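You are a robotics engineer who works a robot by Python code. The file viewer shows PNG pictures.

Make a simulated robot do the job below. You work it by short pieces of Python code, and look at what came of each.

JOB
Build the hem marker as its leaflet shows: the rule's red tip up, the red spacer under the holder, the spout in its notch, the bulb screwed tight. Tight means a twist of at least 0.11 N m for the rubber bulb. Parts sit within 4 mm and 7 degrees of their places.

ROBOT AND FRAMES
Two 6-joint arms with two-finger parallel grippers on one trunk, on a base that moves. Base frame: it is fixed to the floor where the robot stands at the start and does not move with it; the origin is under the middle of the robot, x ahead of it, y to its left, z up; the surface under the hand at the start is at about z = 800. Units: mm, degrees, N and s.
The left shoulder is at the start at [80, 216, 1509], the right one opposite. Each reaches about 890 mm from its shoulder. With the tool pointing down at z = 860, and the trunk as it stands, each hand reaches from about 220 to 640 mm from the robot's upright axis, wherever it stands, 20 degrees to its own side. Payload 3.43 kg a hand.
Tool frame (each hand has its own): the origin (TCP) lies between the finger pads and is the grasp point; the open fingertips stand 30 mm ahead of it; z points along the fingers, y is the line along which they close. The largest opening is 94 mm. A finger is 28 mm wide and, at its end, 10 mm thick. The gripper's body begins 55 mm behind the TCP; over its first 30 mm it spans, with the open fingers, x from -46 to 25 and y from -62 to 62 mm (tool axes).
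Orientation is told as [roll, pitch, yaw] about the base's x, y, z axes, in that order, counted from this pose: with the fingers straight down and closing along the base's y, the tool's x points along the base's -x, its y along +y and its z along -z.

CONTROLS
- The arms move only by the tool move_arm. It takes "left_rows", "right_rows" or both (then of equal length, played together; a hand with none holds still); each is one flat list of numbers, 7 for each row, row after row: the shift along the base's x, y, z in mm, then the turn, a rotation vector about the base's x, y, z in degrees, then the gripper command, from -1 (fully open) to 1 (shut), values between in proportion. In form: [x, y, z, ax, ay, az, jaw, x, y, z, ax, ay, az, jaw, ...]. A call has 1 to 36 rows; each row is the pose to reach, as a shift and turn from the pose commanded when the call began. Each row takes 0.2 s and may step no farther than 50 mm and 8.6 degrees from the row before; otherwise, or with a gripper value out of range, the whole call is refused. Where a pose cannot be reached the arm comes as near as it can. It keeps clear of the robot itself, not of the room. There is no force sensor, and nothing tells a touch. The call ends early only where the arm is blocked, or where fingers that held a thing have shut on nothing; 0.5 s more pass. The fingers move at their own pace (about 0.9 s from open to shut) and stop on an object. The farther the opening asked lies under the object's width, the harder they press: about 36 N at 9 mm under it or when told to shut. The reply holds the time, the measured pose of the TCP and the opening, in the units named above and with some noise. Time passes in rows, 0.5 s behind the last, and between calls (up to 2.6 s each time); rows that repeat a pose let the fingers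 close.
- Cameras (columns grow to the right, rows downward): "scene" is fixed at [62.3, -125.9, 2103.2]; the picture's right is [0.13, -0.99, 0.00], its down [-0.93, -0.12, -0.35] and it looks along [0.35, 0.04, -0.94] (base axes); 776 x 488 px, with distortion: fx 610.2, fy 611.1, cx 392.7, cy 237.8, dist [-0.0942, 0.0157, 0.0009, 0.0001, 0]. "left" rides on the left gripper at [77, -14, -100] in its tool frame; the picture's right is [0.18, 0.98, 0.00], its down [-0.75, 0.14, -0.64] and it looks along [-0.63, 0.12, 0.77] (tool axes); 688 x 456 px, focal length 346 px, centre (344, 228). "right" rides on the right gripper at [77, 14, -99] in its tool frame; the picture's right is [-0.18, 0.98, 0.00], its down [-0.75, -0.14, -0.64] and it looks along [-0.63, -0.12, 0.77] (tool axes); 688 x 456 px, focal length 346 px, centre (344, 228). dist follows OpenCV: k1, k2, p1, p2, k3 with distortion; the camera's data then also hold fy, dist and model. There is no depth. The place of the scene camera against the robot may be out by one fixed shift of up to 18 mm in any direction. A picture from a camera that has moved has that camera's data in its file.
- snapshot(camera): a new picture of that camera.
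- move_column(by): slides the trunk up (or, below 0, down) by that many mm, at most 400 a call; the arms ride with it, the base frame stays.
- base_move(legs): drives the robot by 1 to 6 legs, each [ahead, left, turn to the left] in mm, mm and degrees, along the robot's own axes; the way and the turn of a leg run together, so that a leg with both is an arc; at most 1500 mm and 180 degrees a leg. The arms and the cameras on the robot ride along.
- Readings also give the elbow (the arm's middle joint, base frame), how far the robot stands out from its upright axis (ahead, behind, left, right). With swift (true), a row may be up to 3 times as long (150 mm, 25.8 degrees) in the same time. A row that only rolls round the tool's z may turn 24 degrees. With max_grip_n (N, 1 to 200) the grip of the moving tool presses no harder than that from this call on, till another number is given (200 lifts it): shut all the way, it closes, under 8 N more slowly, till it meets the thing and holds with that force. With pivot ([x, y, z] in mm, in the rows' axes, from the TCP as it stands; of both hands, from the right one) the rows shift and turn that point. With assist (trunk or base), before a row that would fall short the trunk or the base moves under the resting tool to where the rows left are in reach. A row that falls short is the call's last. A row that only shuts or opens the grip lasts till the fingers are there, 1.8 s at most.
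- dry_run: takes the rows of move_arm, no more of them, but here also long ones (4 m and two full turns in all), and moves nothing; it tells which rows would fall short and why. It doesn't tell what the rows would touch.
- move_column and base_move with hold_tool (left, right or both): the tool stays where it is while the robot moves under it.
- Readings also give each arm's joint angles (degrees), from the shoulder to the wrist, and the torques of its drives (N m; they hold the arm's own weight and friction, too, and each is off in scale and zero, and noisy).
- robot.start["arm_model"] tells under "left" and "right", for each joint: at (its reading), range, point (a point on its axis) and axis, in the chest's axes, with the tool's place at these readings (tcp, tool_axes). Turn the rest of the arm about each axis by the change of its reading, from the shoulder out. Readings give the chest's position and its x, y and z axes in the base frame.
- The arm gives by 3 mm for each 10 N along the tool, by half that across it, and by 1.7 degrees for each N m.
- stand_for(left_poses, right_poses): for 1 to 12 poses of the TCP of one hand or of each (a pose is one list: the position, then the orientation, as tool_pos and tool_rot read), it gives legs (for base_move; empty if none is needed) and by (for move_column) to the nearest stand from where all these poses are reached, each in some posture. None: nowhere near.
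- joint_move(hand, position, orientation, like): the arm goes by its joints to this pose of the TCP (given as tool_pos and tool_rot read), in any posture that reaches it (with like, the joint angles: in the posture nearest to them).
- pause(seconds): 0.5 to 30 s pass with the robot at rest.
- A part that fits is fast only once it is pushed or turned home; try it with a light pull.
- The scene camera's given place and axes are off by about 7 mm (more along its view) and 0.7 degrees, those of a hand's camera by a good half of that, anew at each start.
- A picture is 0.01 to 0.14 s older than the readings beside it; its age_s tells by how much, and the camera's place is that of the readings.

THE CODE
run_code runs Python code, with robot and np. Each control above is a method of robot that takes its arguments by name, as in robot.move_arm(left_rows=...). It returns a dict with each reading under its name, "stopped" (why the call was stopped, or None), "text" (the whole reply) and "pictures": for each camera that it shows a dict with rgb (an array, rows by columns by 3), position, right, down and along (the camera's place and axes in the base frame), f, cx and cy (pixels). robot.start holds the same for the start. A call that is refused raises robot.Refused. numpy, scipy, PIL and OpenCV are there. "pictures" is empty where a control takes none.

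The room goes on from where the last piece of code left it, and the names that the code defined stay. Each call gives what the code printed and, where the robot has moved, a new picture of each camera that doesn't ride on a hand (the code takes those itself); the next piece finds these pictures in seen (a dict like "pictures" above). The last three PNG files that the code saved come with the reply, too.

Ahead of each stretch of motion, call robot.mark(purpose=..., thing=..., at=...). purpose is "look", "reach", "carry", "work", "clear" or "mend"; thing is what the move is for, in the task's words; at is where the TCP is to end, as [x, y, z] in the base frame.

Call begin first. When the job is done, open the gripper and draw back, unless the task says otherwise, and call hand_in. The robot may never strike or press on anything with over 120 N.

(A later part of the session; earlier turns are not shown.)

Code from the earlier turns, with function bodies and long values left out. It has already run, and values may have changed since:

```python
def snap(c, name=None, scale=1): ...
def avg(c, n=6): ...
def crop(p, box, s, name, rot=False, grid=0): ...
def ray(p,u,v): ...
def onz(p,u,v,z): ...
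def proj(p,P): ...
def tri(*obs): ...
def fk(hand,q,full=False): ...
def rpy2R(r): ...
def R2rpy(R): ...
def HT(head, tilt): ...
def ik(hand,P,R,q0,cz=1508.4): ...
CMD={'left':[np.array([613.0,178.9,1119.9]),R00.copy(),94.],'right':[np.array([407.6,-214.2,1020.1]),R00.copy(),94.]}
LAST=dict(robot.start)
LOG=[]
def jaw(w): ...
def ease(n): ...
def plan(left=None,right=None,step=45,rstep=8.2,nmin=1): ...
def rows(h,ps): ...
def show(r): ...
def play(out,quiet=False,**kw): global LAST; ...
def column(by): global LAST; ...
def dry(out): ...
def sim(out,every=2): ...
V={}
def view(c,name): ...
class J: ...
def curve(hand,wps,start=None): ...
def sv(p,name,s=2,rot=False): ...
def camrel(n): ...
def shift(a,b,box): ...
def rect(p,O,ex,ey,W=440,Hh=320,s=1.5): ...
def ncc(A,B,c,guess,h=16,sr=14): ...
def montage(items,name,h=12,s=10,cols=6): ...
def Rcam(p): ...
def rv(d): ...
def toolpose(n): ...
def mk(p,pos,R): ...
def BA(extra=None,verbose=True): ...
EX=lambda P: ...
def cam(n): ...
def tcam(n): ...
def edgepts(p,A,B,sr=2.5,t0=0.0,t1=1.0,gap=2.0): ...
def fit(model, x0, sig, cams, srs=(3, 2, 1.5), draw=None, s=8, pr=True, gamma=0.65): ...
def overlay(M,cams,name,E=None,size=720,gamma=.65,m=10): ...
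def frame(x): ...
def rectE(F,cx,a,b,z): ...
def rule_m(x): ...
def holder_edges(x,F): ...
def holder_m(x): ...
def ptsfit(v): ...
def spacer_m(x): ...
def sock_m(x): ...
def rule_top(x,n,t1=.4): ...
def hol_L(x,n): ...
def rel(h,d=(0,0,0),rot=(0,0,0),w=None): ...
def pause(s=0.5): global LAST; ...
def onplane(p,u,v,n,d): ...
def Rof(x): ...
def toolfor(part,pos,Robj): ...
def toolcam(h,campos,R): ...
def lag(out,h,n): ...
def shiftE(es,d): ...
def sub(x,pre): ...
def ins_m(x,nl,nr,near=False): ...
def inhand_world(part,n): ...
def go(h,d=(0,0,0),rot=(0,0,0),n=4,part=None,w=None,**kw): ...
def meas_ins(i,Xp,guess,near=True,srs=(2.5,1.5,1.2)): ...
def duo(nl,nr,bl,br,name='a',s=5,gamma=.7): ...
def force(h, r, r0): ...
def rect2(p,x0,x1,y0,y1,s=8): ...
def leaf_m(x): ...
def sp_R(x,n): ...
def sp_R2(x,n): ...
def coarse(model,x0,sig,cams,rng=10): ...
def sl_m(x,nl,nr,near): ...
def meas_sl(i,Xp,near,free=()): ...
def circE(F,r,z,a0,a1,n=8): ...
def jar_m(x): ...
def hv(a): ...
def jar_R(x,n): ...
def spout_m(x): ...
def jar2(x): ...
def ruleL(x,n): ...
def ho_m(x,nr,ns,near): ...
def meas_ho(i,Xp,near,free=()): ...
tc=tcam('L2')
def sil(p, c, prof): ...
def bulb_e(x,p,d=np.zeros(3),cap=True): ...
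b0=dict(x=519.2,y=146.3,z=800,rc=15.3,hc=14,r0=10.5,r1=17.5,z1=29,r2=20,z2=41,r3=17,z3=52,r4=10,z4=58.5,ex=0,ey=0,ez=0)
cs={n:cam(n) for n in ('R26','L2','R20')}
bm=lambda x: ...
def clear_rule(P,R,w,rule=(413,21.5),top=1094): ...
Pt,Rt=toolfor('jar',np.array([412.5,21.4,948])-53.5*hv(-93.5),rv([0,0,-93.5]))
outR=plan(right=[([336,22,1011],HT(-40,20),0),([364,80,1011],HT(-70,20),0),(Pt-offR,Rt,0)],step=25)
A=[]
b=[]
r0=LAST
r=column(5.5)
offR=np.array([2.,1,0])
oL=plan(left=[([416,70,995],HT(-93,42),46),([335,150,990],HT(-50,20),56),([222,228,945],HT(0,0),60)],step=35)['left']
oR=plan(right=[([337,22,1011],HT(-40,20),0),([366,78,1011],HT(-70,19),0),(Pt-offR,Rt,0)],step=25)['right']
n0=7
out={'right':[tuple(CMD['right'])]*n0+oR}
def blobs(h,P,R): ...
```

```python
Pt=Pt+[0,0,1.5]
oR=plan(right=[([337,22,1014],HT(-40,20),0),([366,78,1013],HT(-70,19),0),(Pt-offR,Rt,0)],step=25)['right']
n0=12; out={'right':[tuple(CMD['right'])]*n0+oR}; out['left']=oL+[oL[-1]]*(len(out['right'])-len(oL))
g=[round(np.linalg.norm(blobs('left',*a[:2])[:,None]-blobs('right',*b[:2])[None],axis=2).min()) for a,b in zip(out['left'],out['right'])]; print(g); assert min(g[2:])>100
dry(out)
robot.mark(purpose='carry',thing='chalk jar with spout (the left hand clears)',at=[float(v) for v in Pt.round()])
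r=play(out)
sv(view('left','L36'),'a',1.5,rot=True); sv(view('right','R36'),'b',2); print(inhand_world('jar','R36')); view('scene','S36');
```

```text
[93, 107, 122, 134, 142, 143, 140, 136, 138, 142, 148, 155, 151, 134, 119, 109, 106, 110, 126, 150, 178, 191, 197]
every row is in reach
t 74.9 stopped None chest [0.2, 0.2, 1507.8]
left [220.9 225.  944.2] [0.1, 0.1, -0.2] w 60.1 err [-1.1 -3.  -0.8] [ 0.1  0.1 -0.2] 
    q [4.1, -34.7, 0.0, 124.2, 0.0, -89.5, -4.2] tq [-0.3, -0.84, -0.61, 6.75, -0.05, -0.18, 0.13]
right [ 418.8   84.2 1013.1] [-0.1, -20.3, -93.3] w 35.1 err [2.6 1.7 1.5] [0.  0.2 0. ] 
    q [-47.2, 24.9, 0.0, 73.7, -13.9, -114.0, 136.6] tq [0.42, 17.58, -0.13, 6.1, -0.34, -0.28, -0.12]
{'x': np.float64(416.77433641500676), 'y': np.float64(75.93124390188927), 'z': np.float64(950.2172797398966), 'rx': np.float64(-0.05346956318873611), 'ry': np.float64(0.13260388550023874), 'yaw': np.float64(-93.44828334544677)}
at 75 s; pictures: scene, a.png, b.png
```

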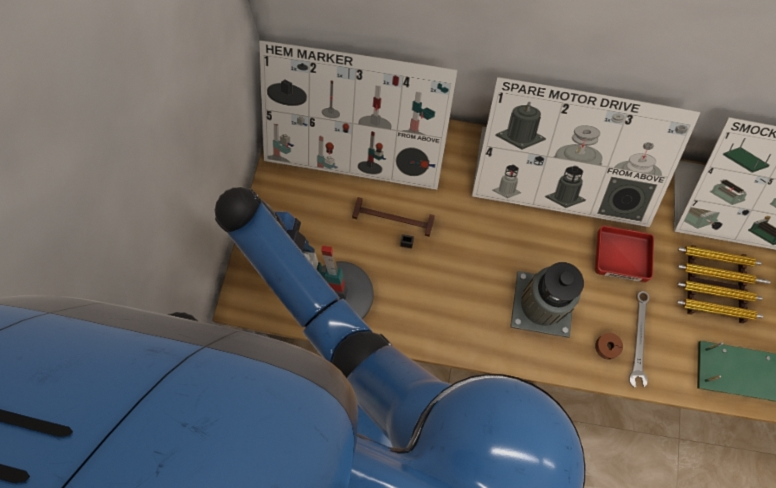

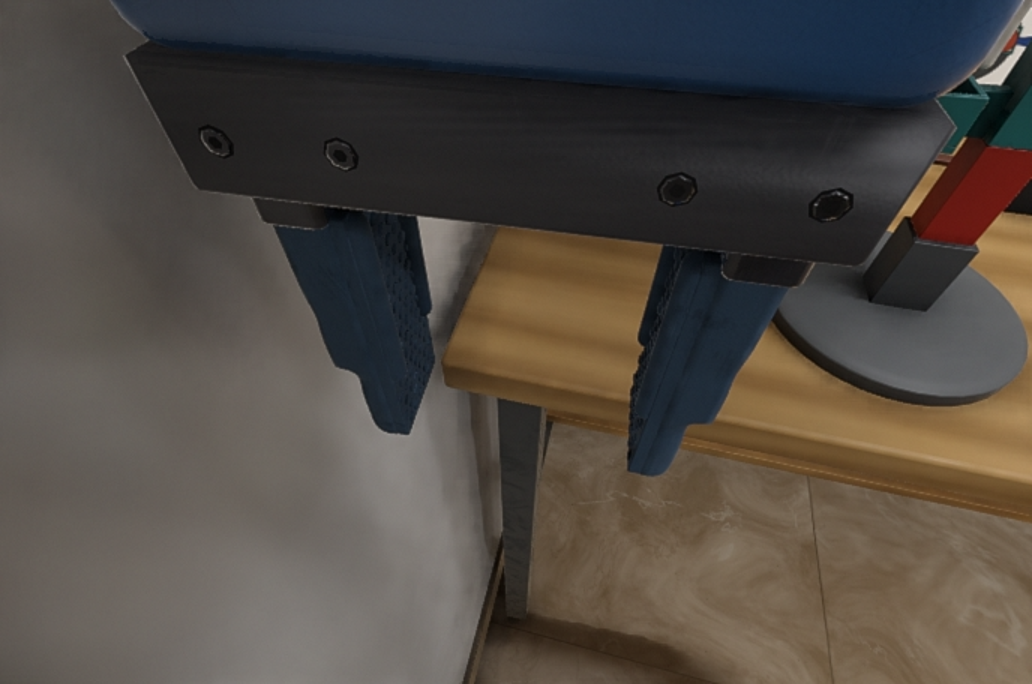

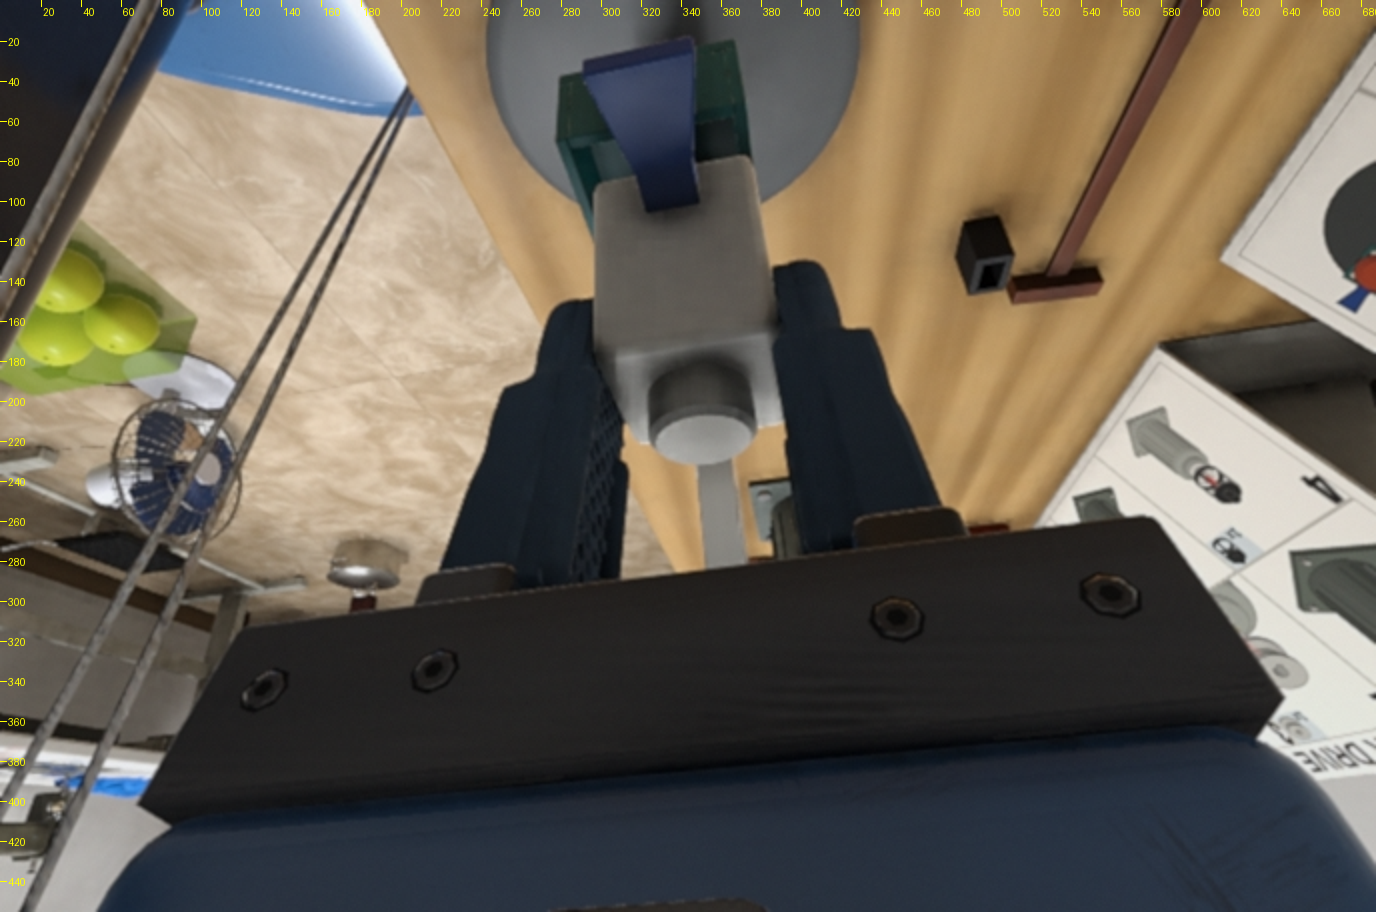

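```python
def cup_m(x,n,near=False):
    c=sub(x,'c_'); F=frame(c); rim=rectE(F,0,43.4,43.4,0); bot=rectE(F,0,43.4,43.4,-25.5); inn=rectE(F,0,38,38,0)
    j=sub(x,'j_'); G=frame(dict(j,x=c['x']+j['x'],y=c['y']+j['y'],z=c['z']+j['z'])); jb=rectE(G,0,34,34,0.4); jv=rectE(G,0,31,34.9,0); jt=rectE(G,0,31,34.9,49.5)
    return {n+':c':[(bot[0][0],rim[0][0]),(bot[3][0],rim[3][0]),(*bot[3],0,.2),(*bot[3],.87,1),(*rim[0],0,.45 if not near else .3),(*rim[2],0,.25),(*inn[0],0,.3),(*inn[3],0,.22),(*inn[3],.8,1)],
            n+':j':[(*jb[3],.05,.3),(*jb[3],.76,.95)]+[(jv[i][0],jt[i][0],.07,.5) for i in (0,3)]}
def meas_cup(n,cz=942.2,near=False):
    w=inhand_world('jar',n); x0=dict(c_x=415.8,c_y=75,c_z=cz,c_yaw=-93.5,c_rx=-1,j_x=w['x']-415.8,j_y=w['y']-75,j_z=w['z']-cz,j_yaw=w['yaw'])
    m=lambda x:cup_m(x,n,near); cs={k:cam(n) for k in m(x0)}; sg=dict(c_x=3,c_y=3,c_z=.5,j_x=3,j_y=3,j_z=.6)
    return fit(m,coarse(m,x0,sg,cs,rng=12),dict(sg,c_yaw=2),cs,srs=(2.5,1.5,1.2),draw='a',gamma=.5)
K36=meas_cup('R36',941.3)
p=dict(V['R36']); p['rgb']=(255*(p['rgb']/255.)**0.55).astype(np.uint8); crop(p,(260,0,400,130),8,'b',grid=10)
```

```text
c_x=415.08±0.09 c_y=73.66±0.18 c_z=939.81±0.30 c_yaw=-93.28±0.18 j_x=3.25±0.14 j_y=0.65±0.41 j_z=10.42±0.57 | rms 0.92
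at 75 s; pictures: a.png, b.png
```

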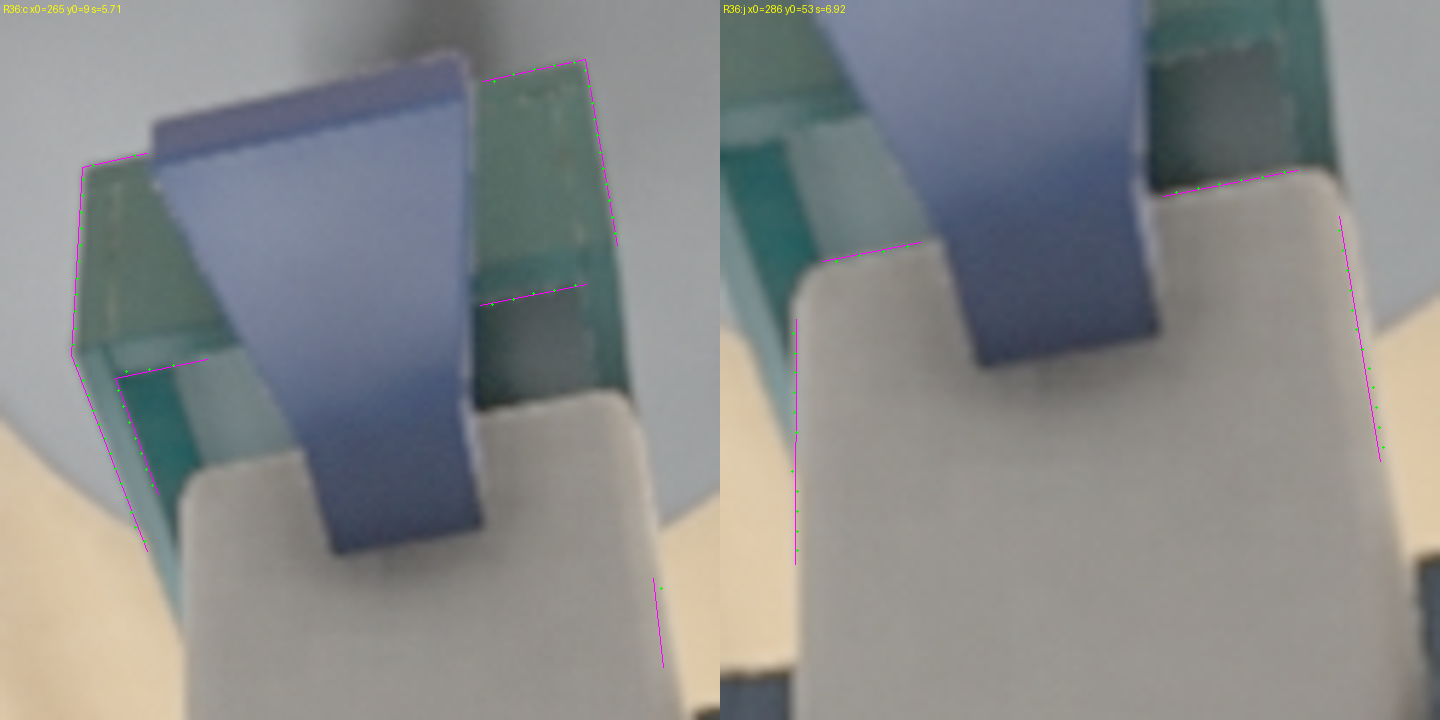

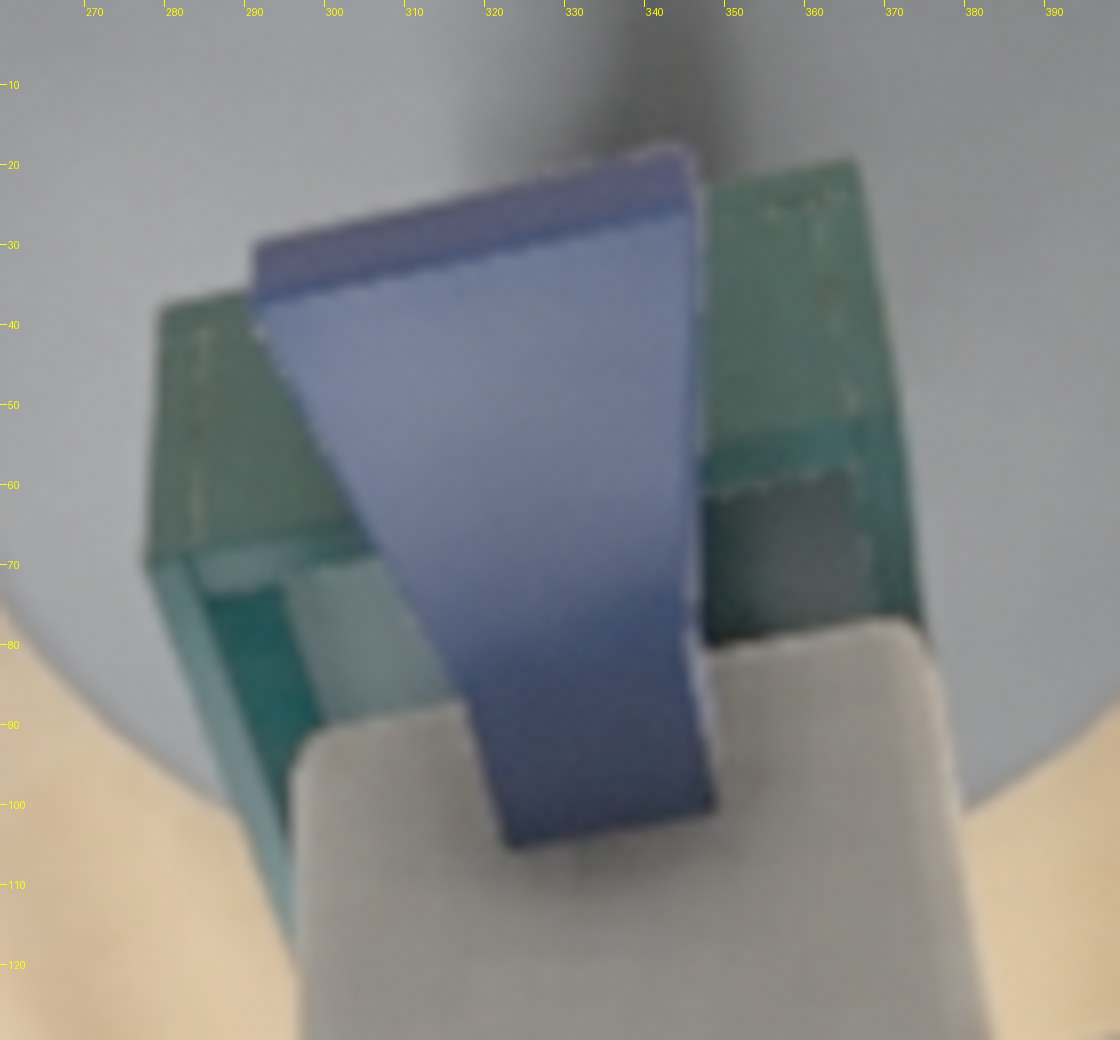

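```python
robot.mark(purpose='carry',thing='chalk jar with spout',at=[416,84,981])
r=go('right',(-2.7,-0.4,-8.3),n=4); r_free=r
view('right','R37'); K37=meas_cup('R37',940.3,True)
p=dict(V['R37']); p['rgb']=(255*(p['rgb']/255.)**0.55).astype(np.uint8); crop(p,(260,0,400,130),8,'b',grid=10)
```

```text
t 76.1 stopped None chest [-0.6, 0.6, 1507.9]
left [220.5 225.3 944.1] [0.1, 0.1, -0.1] w 60.1 err [-1.5 -2.7 -0.9] [ 0.1  0.1 -0.1] 
    q [4.1, -34.7, 0.0, 124.1, 0.0, -89.5, -4.2] tq [-0.37, -1.19, -0.41, 6.65, -0.08, -0.15, 0.17]
right [ 416.4   85.3 1004.7] [0.0, -20.3, -93.3] w 35.1 err [2.9 3.2 1.4] [0.  0.1 0. ] 
    q [-47.4, 24.5, 0.0, 72.8, -13.9, -112.7, 137.0] tq [-0.29, 13.48, -0.42, 4.57, -0.04, -0.25, 0.0]
c_x=415.63±0.05 c_y=75.69±0.15 c_z=939.11±0.24 c_yaw=-93.10±0.14 j_x=1.66±0.08 j_y=1.95±0.31 j_z=6.57±0.44 | rms 1.3
at 76 s; pictures: scene, a.png, b.png
```

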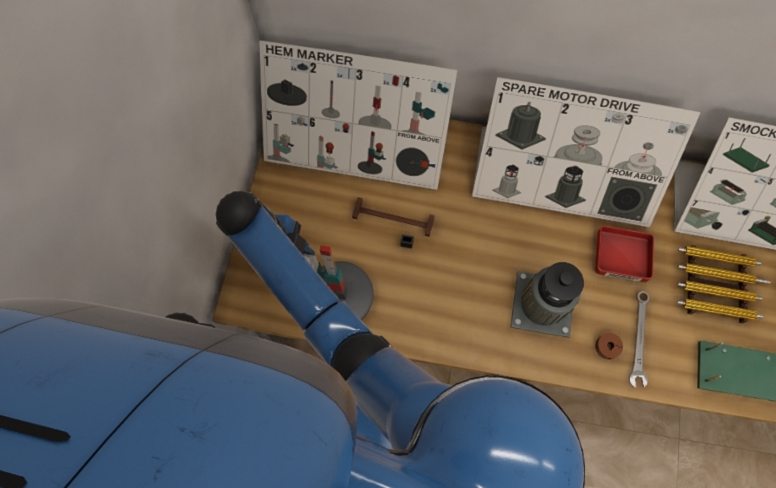

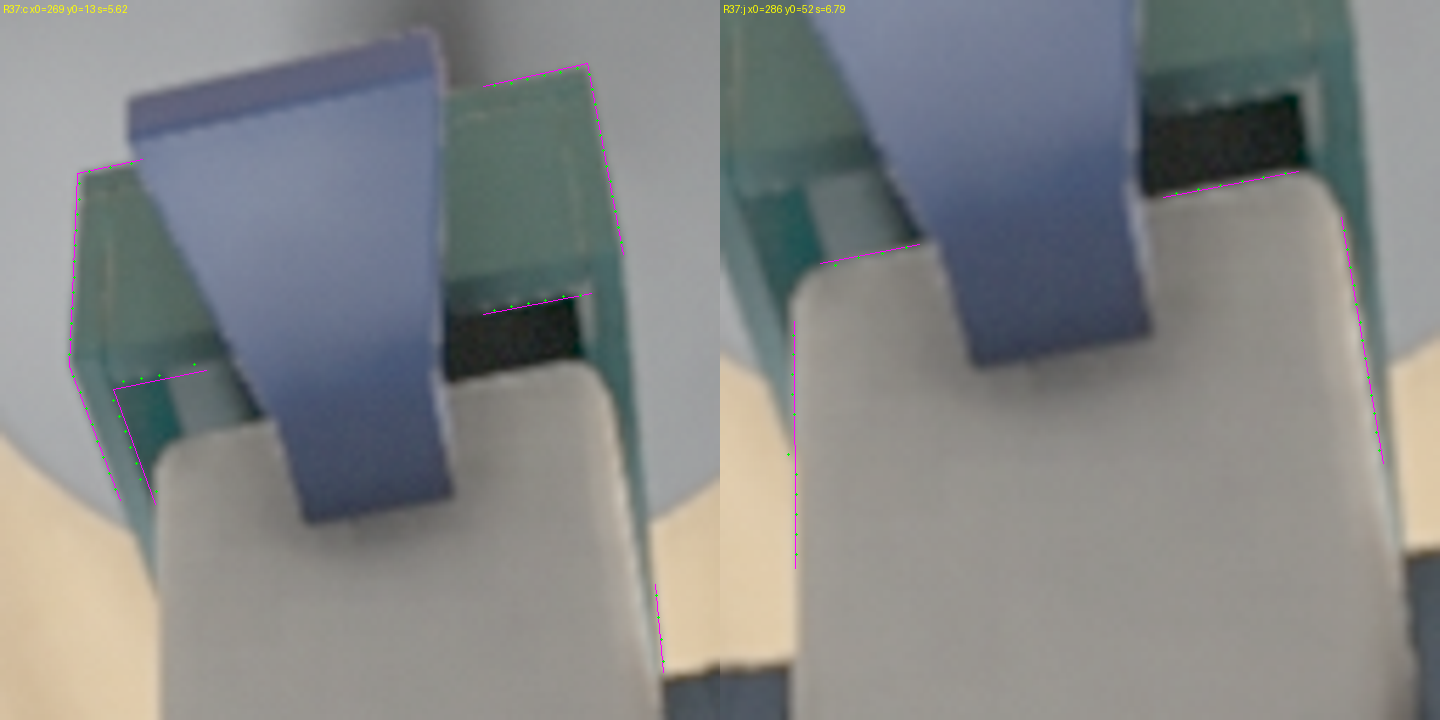

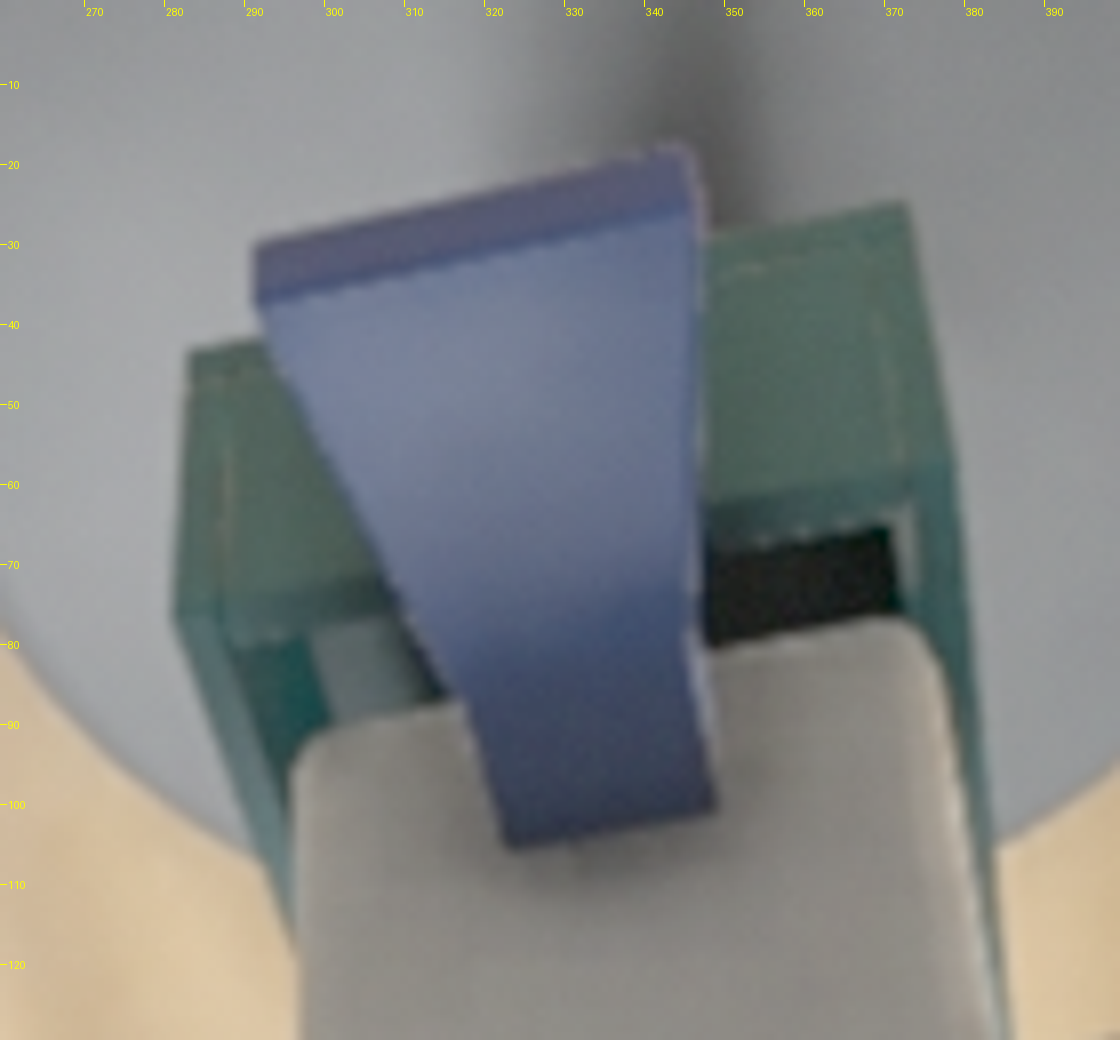

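```python
r_free=LOG[-2][0]; print(force('right',LAST,r_free))
robot.mark(purpose='mend',thing='chalk jar with spout',at=[415,87,1006])
r=play({'right':[rel('right',d) for d in [(0,0.3,2.2),(-0.4,1.6,3),(-0.7,2.9,3)]]}); print(force('right',r,r_free))
view('right','R38'); K38=meas_cup('R38',941.5,True); print(inhand_world('jar','R38'))
p=dict(V['R38']); p['rgb']=(255*(p['rgb']/255.)**0.55).astype(np.uint8); crop(p,(260,0,400,130),8,'b',grid=10)
view('left','L38'); duo('L36','L38',(0,250,120,456),(0,250,120,456),'c',5)
```

```text
[1.3 0.9 6.2]
t 77.1 stopped None chest [-0.1, 0.4, 1507.8]
left [220.8 225.1 944.3] [0.1, 0.1, -0.2] w 60.1 err [-1.2 -2.9 -0.7] [ 0.1  0.1 -0.2] 
    q [4.1, -34.7, 0.0, 124.2, 0.0, -89.5, -4.2] tq [-0.26, -1.22, -0.6, 6.61, -0.06, -0.13, 0.17]
right [ 415.8   85.6 1005.6] [-0.1, -20.3, -93.2] w 35.1 err [ 3.   0.6 -0.7] [0.  0.2 0.1] 
    q [-47.7, 24.6, 0.0, 73.1, -13.7, -113.1, 137.2] tq [-0.32, 17.56, -0.12, 6.03, -0.23, -0.3, -0.06]
[ 0.6 -0.5 -0. ]
c_x=415.72±0.05 c_y=73.95±0.17 c_z=938.78±0.25 c_yaw=-93.11±0.15 j_x=0.09±0.08 j_y=3.57±0.29 j_z=7.82±0.40 | rms 1.32
{'x': np.float64(413.4147720834857), 'y': np.float64(77.15515621295351), 'z': np.float64(944.0288629272328), 'rx': np.float64(-0.05854177528461866), 'ry': np.float64(0.16168006293938322), 'yaw': np.float64(-93.36561742314731)}
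at 77 s; pictures: scene, a.png, b.png, c.png
```

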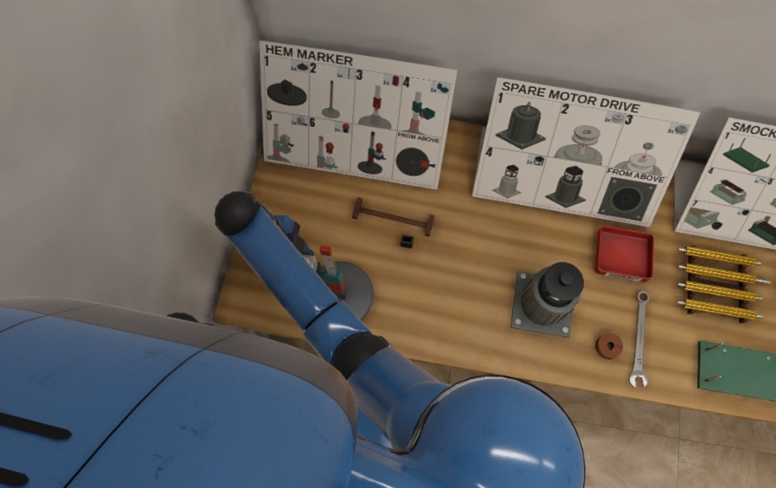

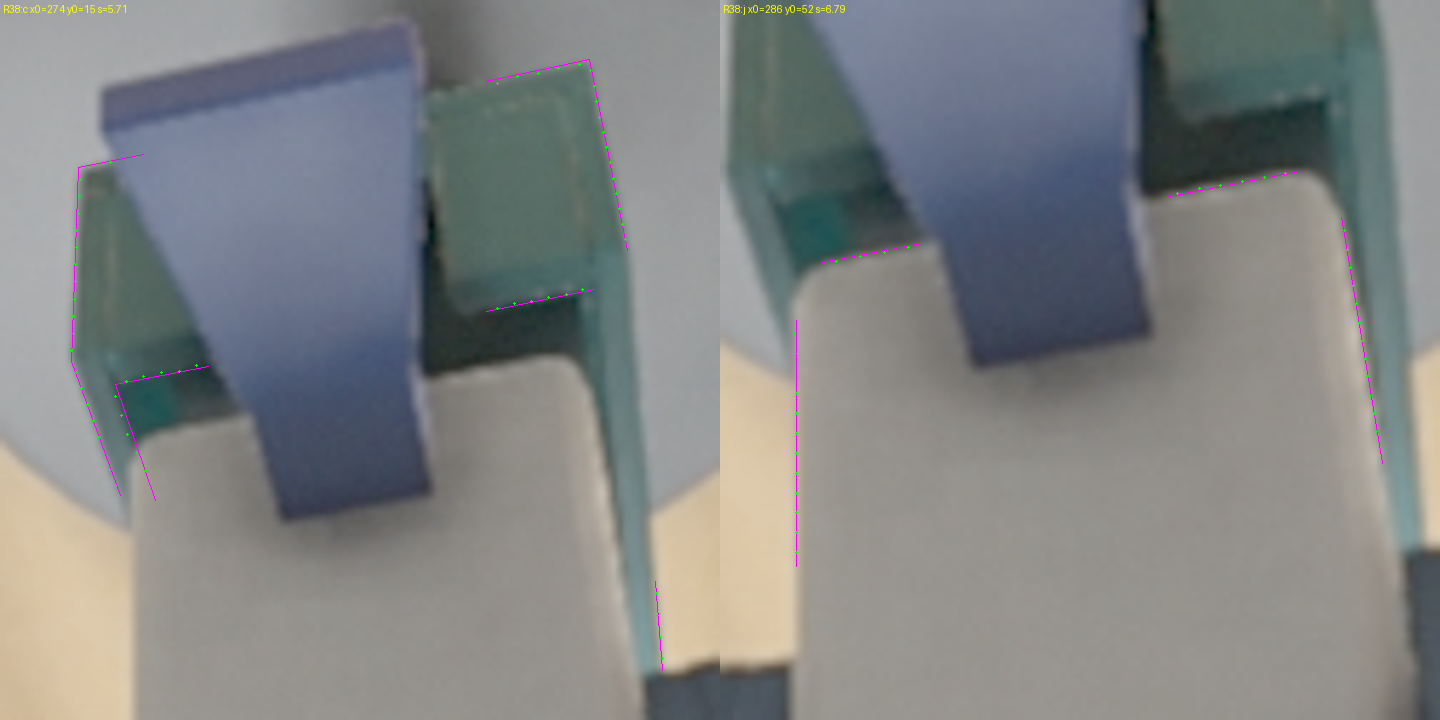

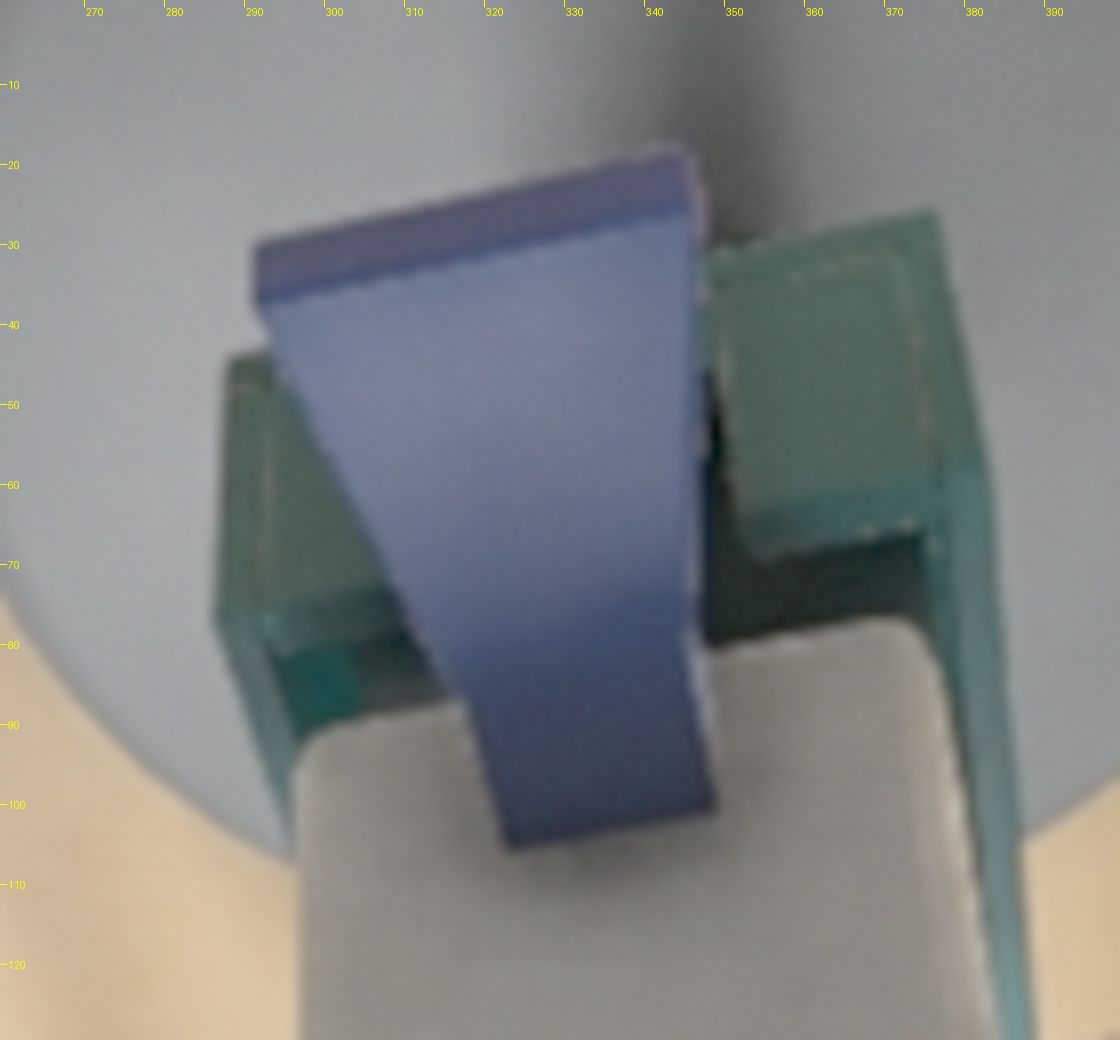

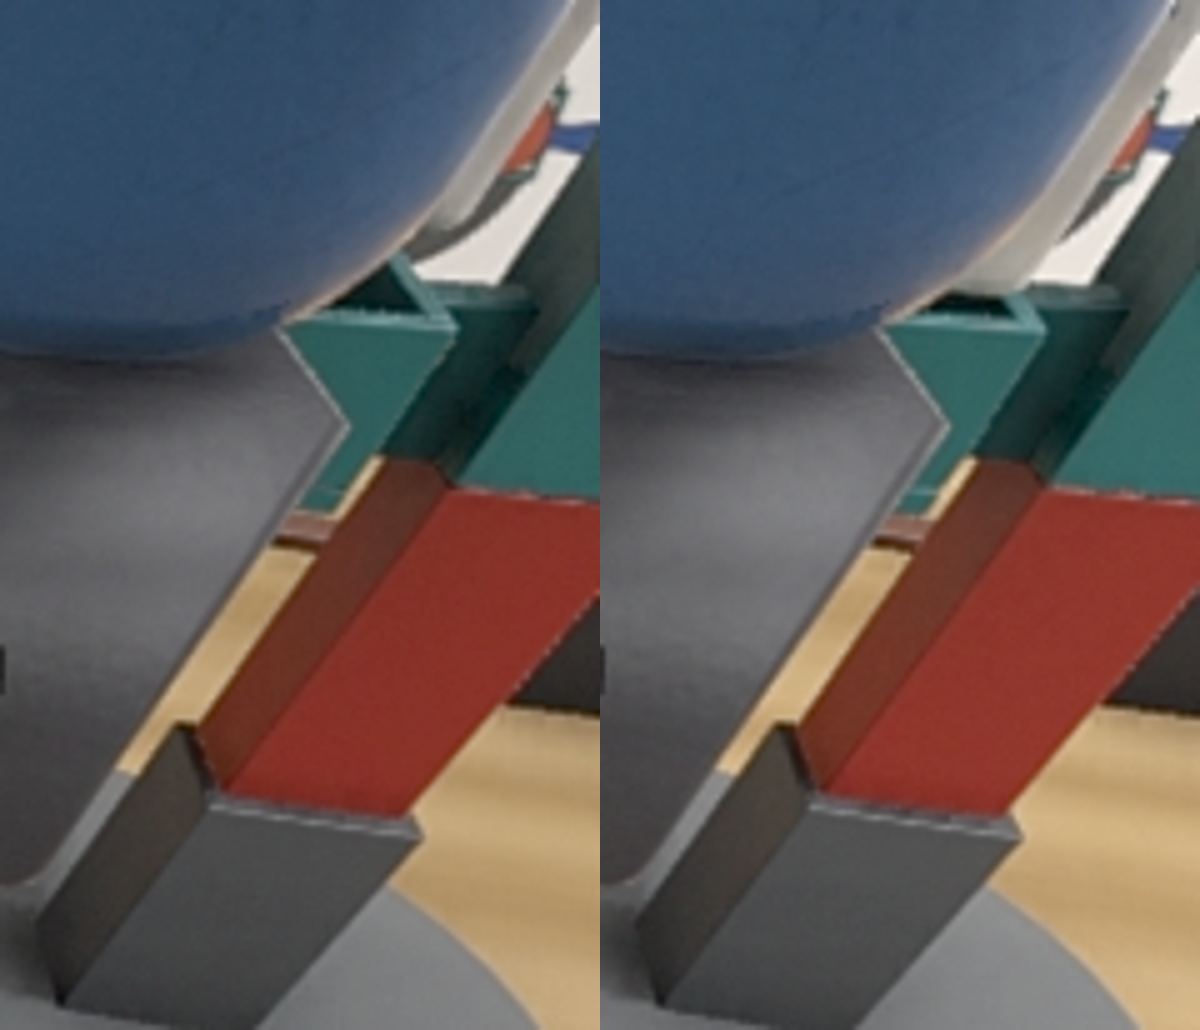

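```python
robot.mark(purpose='carry',thing='chalk jar with spout',at=[416,86,982])
r_free=LAST
r=go('right',(0,0.0,-5.5),n=4); print(force('right',r,r_free))
view('right','R39'); view('left','L39'); print(inhand_world('jar','R39'))
duo('L39','R39',(0,330,120,456),(260,0,400,130),'c',5.5,.55)
```

```text
t 78.3 stopped None chest [-0.1, 0.2, 1507.8]
left [220.9 225.  944.2] [0.1, 0.1, -0.2] w 60.1 err [-1.1 -3.  -0.8] [ 0.1  0.1 -0.2] 
    q [4.1, -34.7, 0.0, 124.2, 0.0, -89.5, -4.2] tq [-0.38, -1.07, -0.43, 6.8, -0.05, -0.15, 0.15]
right [ 415.5   86.1 1000.5] [-0.1, -20.3, -93.2] w 35.1 err [ 2.7  1.1 -0.3] [0.  0.2 0.1] 
    q [-47.7, 24.6, 0.0, 72.0, -13.6, -112.0, 137.5] tq [0.33, 16.99, -0.27, 6.0, -0.21, -0.27, -0.05]
[-0.1  0.3  0.9]
{'x': np.float64(413.34466599350566), 'y': np.float64(77.79293624597622), 'z': np.float64(938.0828596466579), 'rx': np.float64(-0.069548544721277), 'ry': np.float64(0.12539906869013098), 'yaw': np.float64(-93.39383530900716)}
at 78 s; pictures: scene, c.png
```

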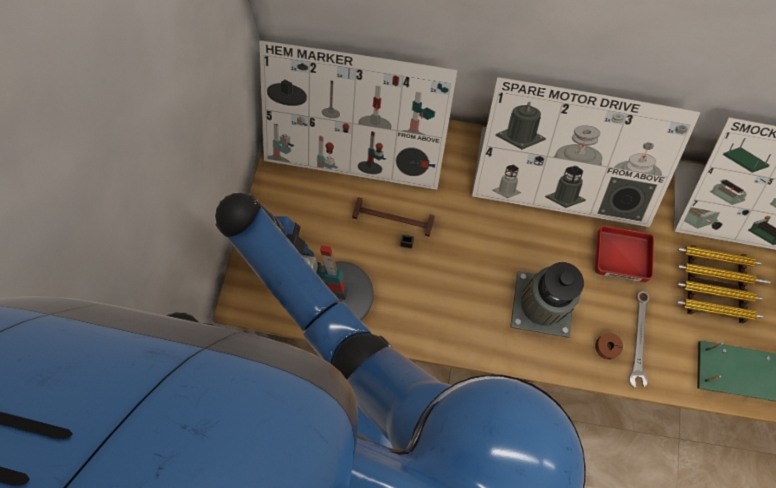

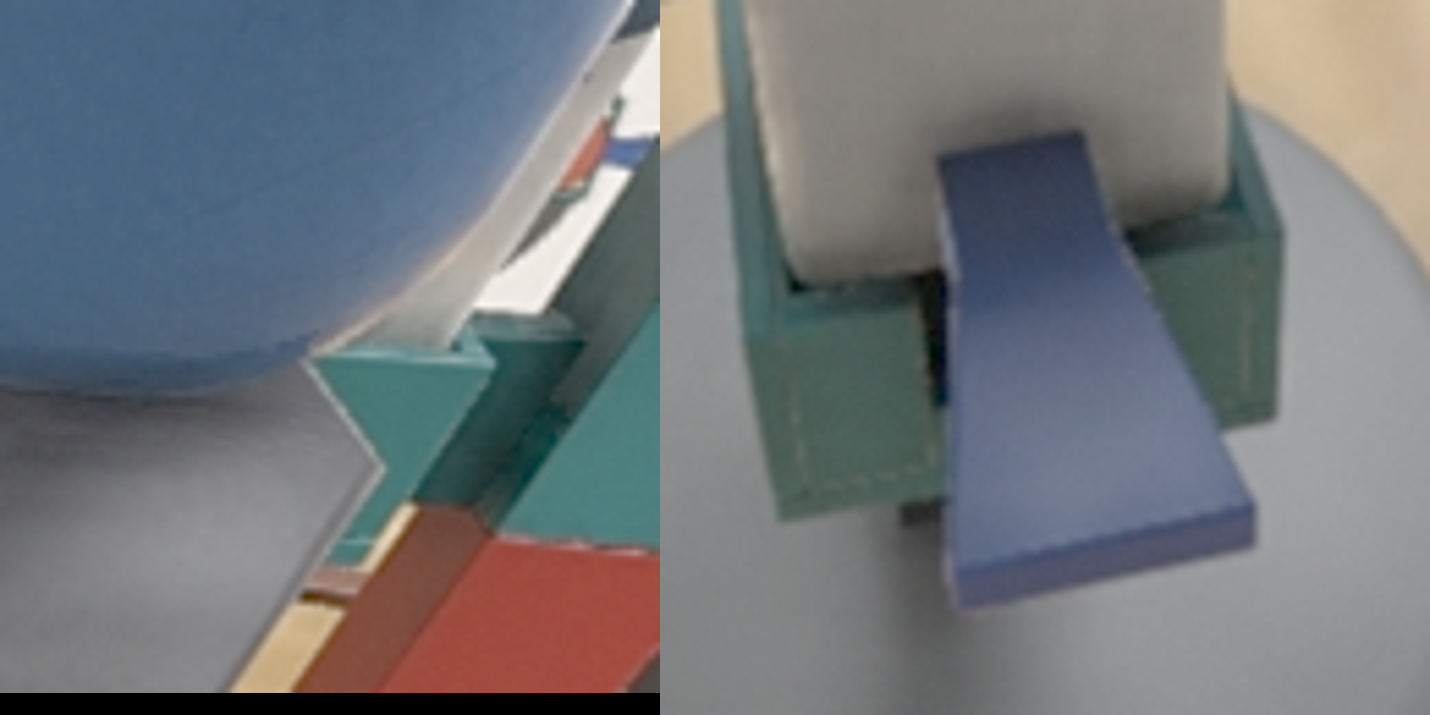

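```python
r=go('right',(0,-0.4,-17.6),n=6); print(force('right',r,r_free))
view('right','R40'); view('left','L40'); print(inhand_world('jar','R40'))
duo('L40','R40',(0,330,120,456),(260,10,400,180),'c',5.5,.55)
```

```text
t 79.7 stopped None chest [0.0, 0.2, 1507.9]
left [220.9 225.  944.2] [0.1, 0.1, -0.2] w 60.1 err [-1.1 -3.  -0.8] [ 0.1  0.1 -0.2] 
    q [4.1, -34.7, 0.0, 124.2, 0.0, -89.5, -4.2] tq [-0.41, -0.91, -0.47, 6.85, -0.06, -0.15, 0.17]
right [416.1  87.1 982. ] [-0.1, -20.3, -93.2] w 35.1 err [ 3.3  2.5 -1.2] [0.  0.2 0.1] 
    q [-47.7, 24.8, 0.0, 68.5, -13.4, -108.9, 138.3] tq [-0.12, 17.59, -0.22, 6.39, -0.21, -0.35, -0.03]
[ 0.2 -0.  -0.6]
{'x': np.float64(413.2855950248552), 'y': np.float64(78.79204502707309), 'z': np.float64(920.5956688705155), 'rx': np.float64(-0.03198216092613872), 'ry': np.float64(0.14058284233948387), 'yaw': np.float64(-93.33219593745442)}
at 80 s; pictures: scene, c.png
```

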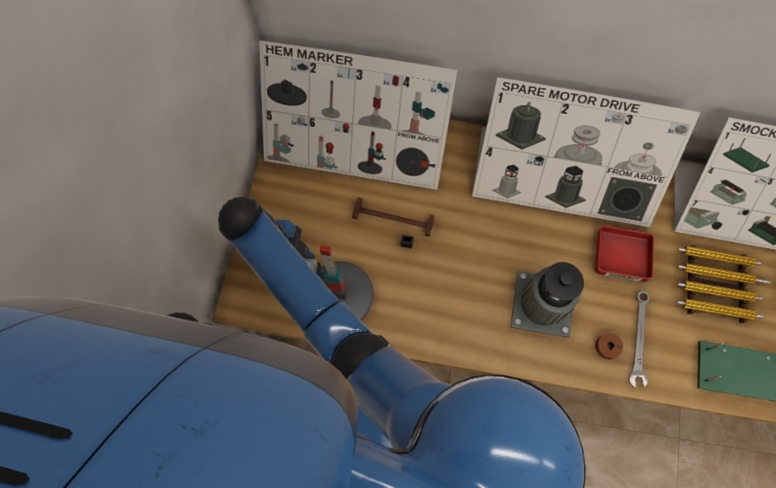

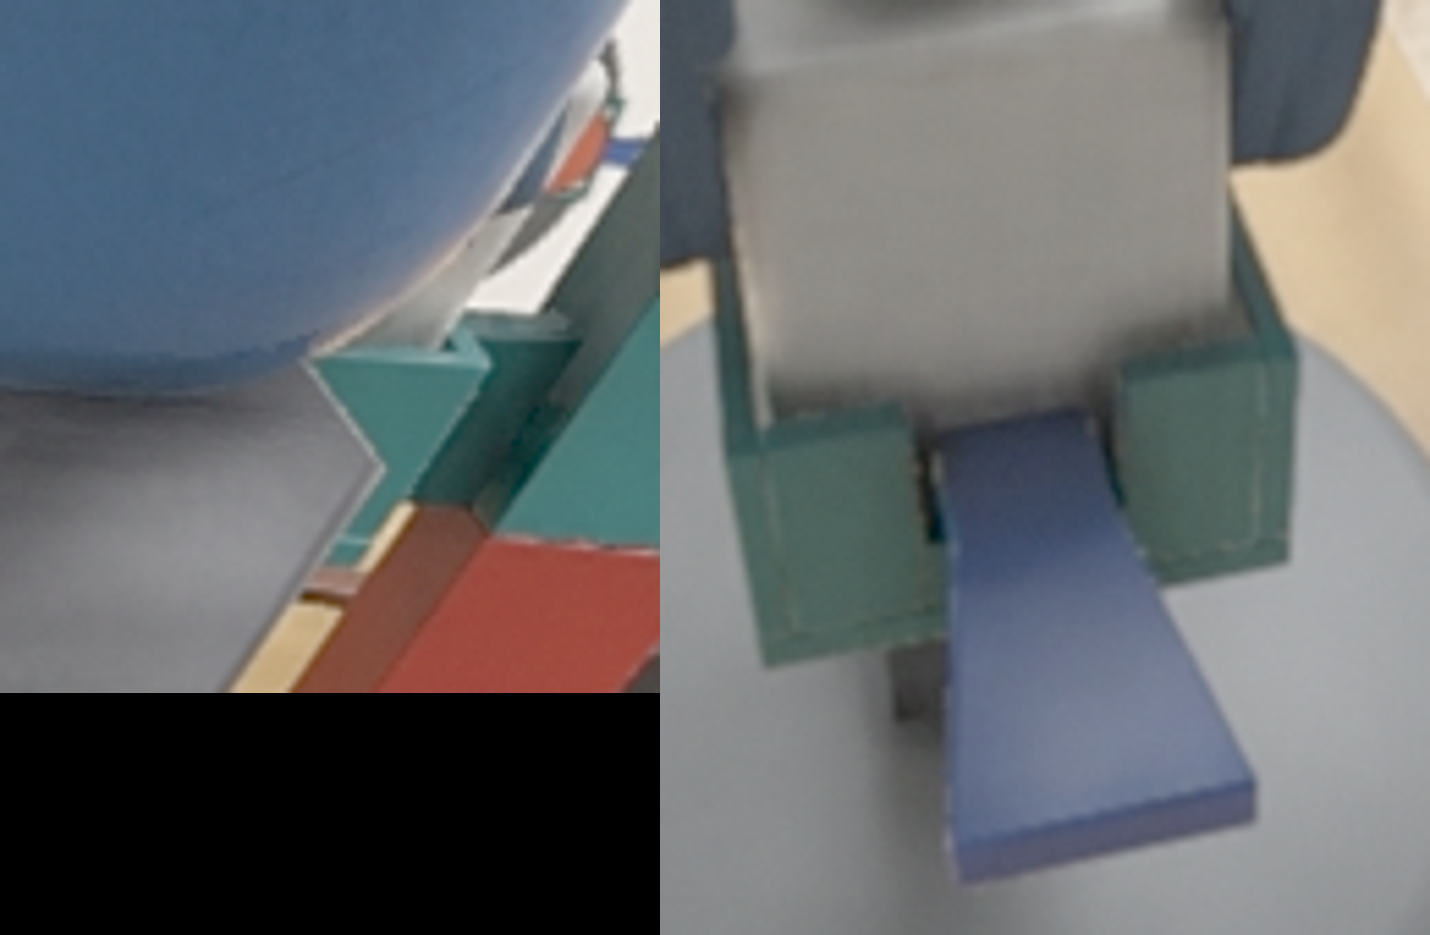

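```python
r=play({'right':[rel('right',(0,-0.2,-1.2)),rel('right',(0,-0.3,-1.9))]},quiet=True); view('right','R41'); print(force('right',r,r_free),inhand_world('jar','R41'))
robot.mark(purpose='clear',thing='chalk jar with spout',at=[352,-5,990])
r=play({'right':[rel('right',w=54)]},quiet=True)
oR=plan(right=[([414,100,1012],HT(-93,16),54),([360,84,1018],HT(-66,18),48),([338,35,1005],HT(-32,33),36),([350,-6,990],HT(-8,45),30)],step=30)['right']
Pb=np.array([519.7,147.3,800+44.5+10]); offL=np.array([-1.,-1.5,-1])
oL=plan(left=[([400,205,955],HT(70,0),64),(Pb-offL+[0,0,48],HT(128,0),64)],step=35)['left']
n0=8; out={'left':[tuple(CMD['left'])]*n0+oL}; out['right']=oR+[oR[-1]]*(len(out['left'])-len(oR)); print(len(oL),len(oR))
g=[round(np.linalg.norm(blobs('left',*a[:2])[:,None]-blobs('right',*b[:2])[None],axis=2).min()) for a,b in zip(out['left'],out['right'])]; print(g)
print([round(clear_rule(p+offR,R,w,(413,25))) for p,R,w in oR],[round(clear_rule(p,R,w,(413,25))) for p,R,w in oL])
print([(p+offR+R@[13.3,w/2,30]).round().tolist() for p,R,w in oR[:8]])
sim(out,4); dry(out)
```

```text
[ 1.1 -0.3  4.5] {'x': np.float64(412.26522574825225), 'y': np.float64(78.2480811386135), 'z': np.float64(920.8069354985773), 'rx': np.float64(-0.2153320753748724), 'ry': np.float64(-0.027401000451791887), 'yaw': np.float64(-93.37783816539657)}
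18 14
[187, 189, 176, 142, 116, 100, 91, 82, 81, 94, 113, 125, 139, 128, 118, 116, 122, 135, 153, 169, 181, 196, 198, 193, 192, 192]
[34, 38, 35, 36, 38, 40, 38, 35, 32, 30, 28, 26, 23, 21] [209, 195, 181, 172, 160, 145, 129, 101, 78, 66, 65, 62, 52, 58, 78, 96, 99, 101]
[[443.0, 96.0, 966.0], [441.0, 105.0, 981.0], [424.0, 105.0, 984.0], [400.0, 102.0, 985.0], [383.0, 98.0, 985.0], [374.0, 91.0, 985.0], [366.0, 81.0, 982.0], [360.0, 70.0, 979.0]]
left 0 [222. 228. 945.] [  5.1 -34.6   0.  124.3  -0.  -89.7  -5.1] 0.0
left 4 [222. 228. 945.] [  5.1 -34.6   0.  124.3  -0.  -89.7  -5.1] 0.0
left 8 [229.6 227.9 946.1] [  4.9 -33.4   0.  123.9  -0.  -90.6  -2.1] 0.0
left 12 [309.8 221.7 953.5] [  1.6 -20.2   0.  117.4  -0.  -97.3  31.2] 0.0
left 16 [386.2 208.  955. ] [ -1.4  -8.    0.  107.5   0.  -99.5  65.4] 0.0
left 20 [455.4 186.2 942.7] [ -4.4   3.    0.   93.5   0.  -96.6  99.7] 0.0
left 24 [515.6 152.2 907.2] [ -8.2  14.1   0.   72.9   0.  -87.  133.5] 0.0
left 25 [520.7 148.8 903.5] [ -8.6  15.2   0.   70.7   0.  -85.9 136.6] 0.0
right 0 [413.8  93.5 998.8] [ -48.    24.4    0.    72.2  -12.2 -110.7  138.3] 0.0
right 4 [ 360.3   84.3 1018. ] [ -54.6   13.9    0.    91.3  -16.8 -113.8  115.3] 0.0
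right 8 [ 338.8   43.9 1007.8] [ -61.6    1.8    0.   101.5  -31.5 -105.6   91.2] 0.0
right 12 [347.7  -1.6 991.8] [-62.  -13.4   0.  108.8 -41.7 -81.8  73.6] 0.0
right 16 [350.  -6. 990.] [-61.3 -14.8   0.  109.1 -42.4 -78.7  72.1] 0.0
right 20 [350.  -6. 990.] [-61.3 -14.8   0.  109.1 -42.4 -78.7  72.1] 0.0
right 24 [350.  -6. 990.] [-61.3 -14.8   0.  109.1 -42.4 -78.7  72.1] 0.0
right 25 [350.  -6. 990.] [-61.3 -14.8   0.  109.1 -42.4 -78.7  72.1] 0.0
left hand would fall short: row 12, 13, 14 (row 12: the arm would meet the other arm; short by 22.0 mm and 8.0 degrees; no clear posture reaches the last pose from here; it does with the base 0.0 mm ahead and -100.0 to the left; with assist the robot looks for a place from which the rows are in reach)
right hand would fall short: row 7, 8, 9, 10, 11, 12, 13, 14, 15, 16, 17, 18, 19, 20, 21, 22, 23, 24, 25, 26 (row 7: the arm would meet the robot's body; short by 9.0 mm and 6.0 degrees; another posture of the arm reaches the last pose; with assist the robot looks for a place from which the rows are in reach)
at 81 s; pictures: scene
```

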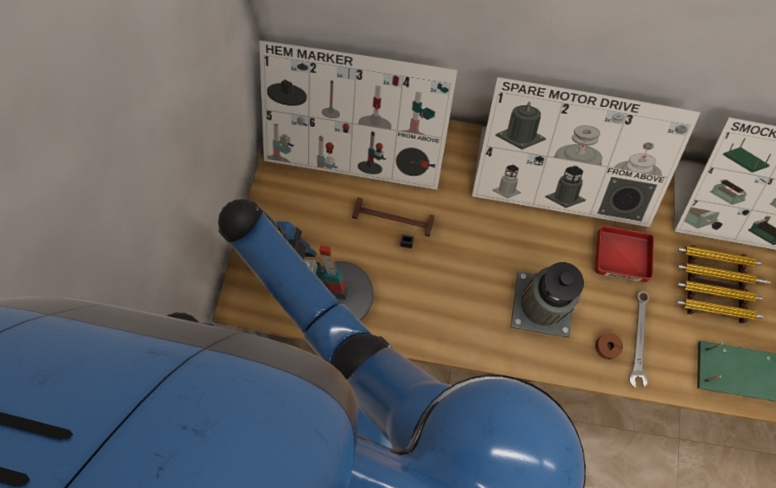

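```python
oR=plan(right=[([414,100,1012],HT(-93,16),54),([366,82,1018],HT(-66,17),48),([340,22,1010],HT(-36,22),36),([356,-14,990],HT(-8,43),30)],step=30)['right']
n0=10; out={'left':[tuple(CMD['left'])]*n0+oL}; out['right']=oR+[oR[-1]]*(len(out['left'])-len(oR)); print(len(oL),len(oR))
g=[round(np.linalg.norm(blobs('left',*a[:2])[:,None]-blobs('right',*b[:2])[None],axis=2).min()) for a,b in zip(out['left'],out['right'])]; print(g)
cr=[round(clear_rule(p+offR,R,w,(413,25))) for p,R,w in oR]; print(cr)
print([(p+offR+R@[13.3,w/2,30]).round().tolist() for p,R,w in oR[:8]])
t=robot.dry_run(**{h+'_rows':rows(h,ps) for h,ps in out.items()})['text']; print(t); assert 'every row' in t and min(g)>80 and min(cr)>15
robot.mark(purpose='reach',thing='bulb (the right hand clears)',at=[float(v) for v in Pb.round()])
r=play(out)
sv(view('left','L42'),'a',2); sv(view('right','R42'),'b',2); view('scene','S42');
```

```text
18 14
[187, 189, 178, 147, 122, 109, 107, 110, 120, 129, 142, 160, 173, 167, 155, 138, 126, 121, 125, 136, 151, 170, 183, 196, 202, 197, 195, 194]
[34, 37, 34, 33, 33, 30, 28, 27, 30, 29, 27, 24, 20, 18]
[[443.0, 96.0, 966.0], [441.0, 105.0, 981.0], [426.0, 105.0, 984.0], [405.0, 101.0, 985.0], [388.0, 96.0, 985.0], [376.0, 85.0, 985.0], [364.0, 68.0, 982.0], [356.0, 50.0, 980.0]]
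every row is in reach
t 87.3 stopped None chest [-0.3, 0.2, 1507.9]
left [518.3 146.9 900.5] [0.1, -0.1, 128.2] w 63.2 err [-2.4 -1.9 -3. ] [0.  0.1 0.2] 
    q [-8.9, 15.2, 0.0, 70.4, 0.0, -85.9, 137.0] tq [-0.33, 14.31, -0.19, 7.03, -0.07, -0.16, 0.07]
right [357.9 -13.4 991.2] [0.0, -42.9, -8.0] w 30.4 err [1.9 0.6 1.2] [0.  0.1 0. ] 
    q [-57.7, -14.8, 0.0, 110.3, -39.3, -78.0, 68.0] tq [0.04, 4.57, -0.15, 6.76, -0.73, 0.32, -0.06]
at 87 s; pictures: scene, a.png, b.png
```

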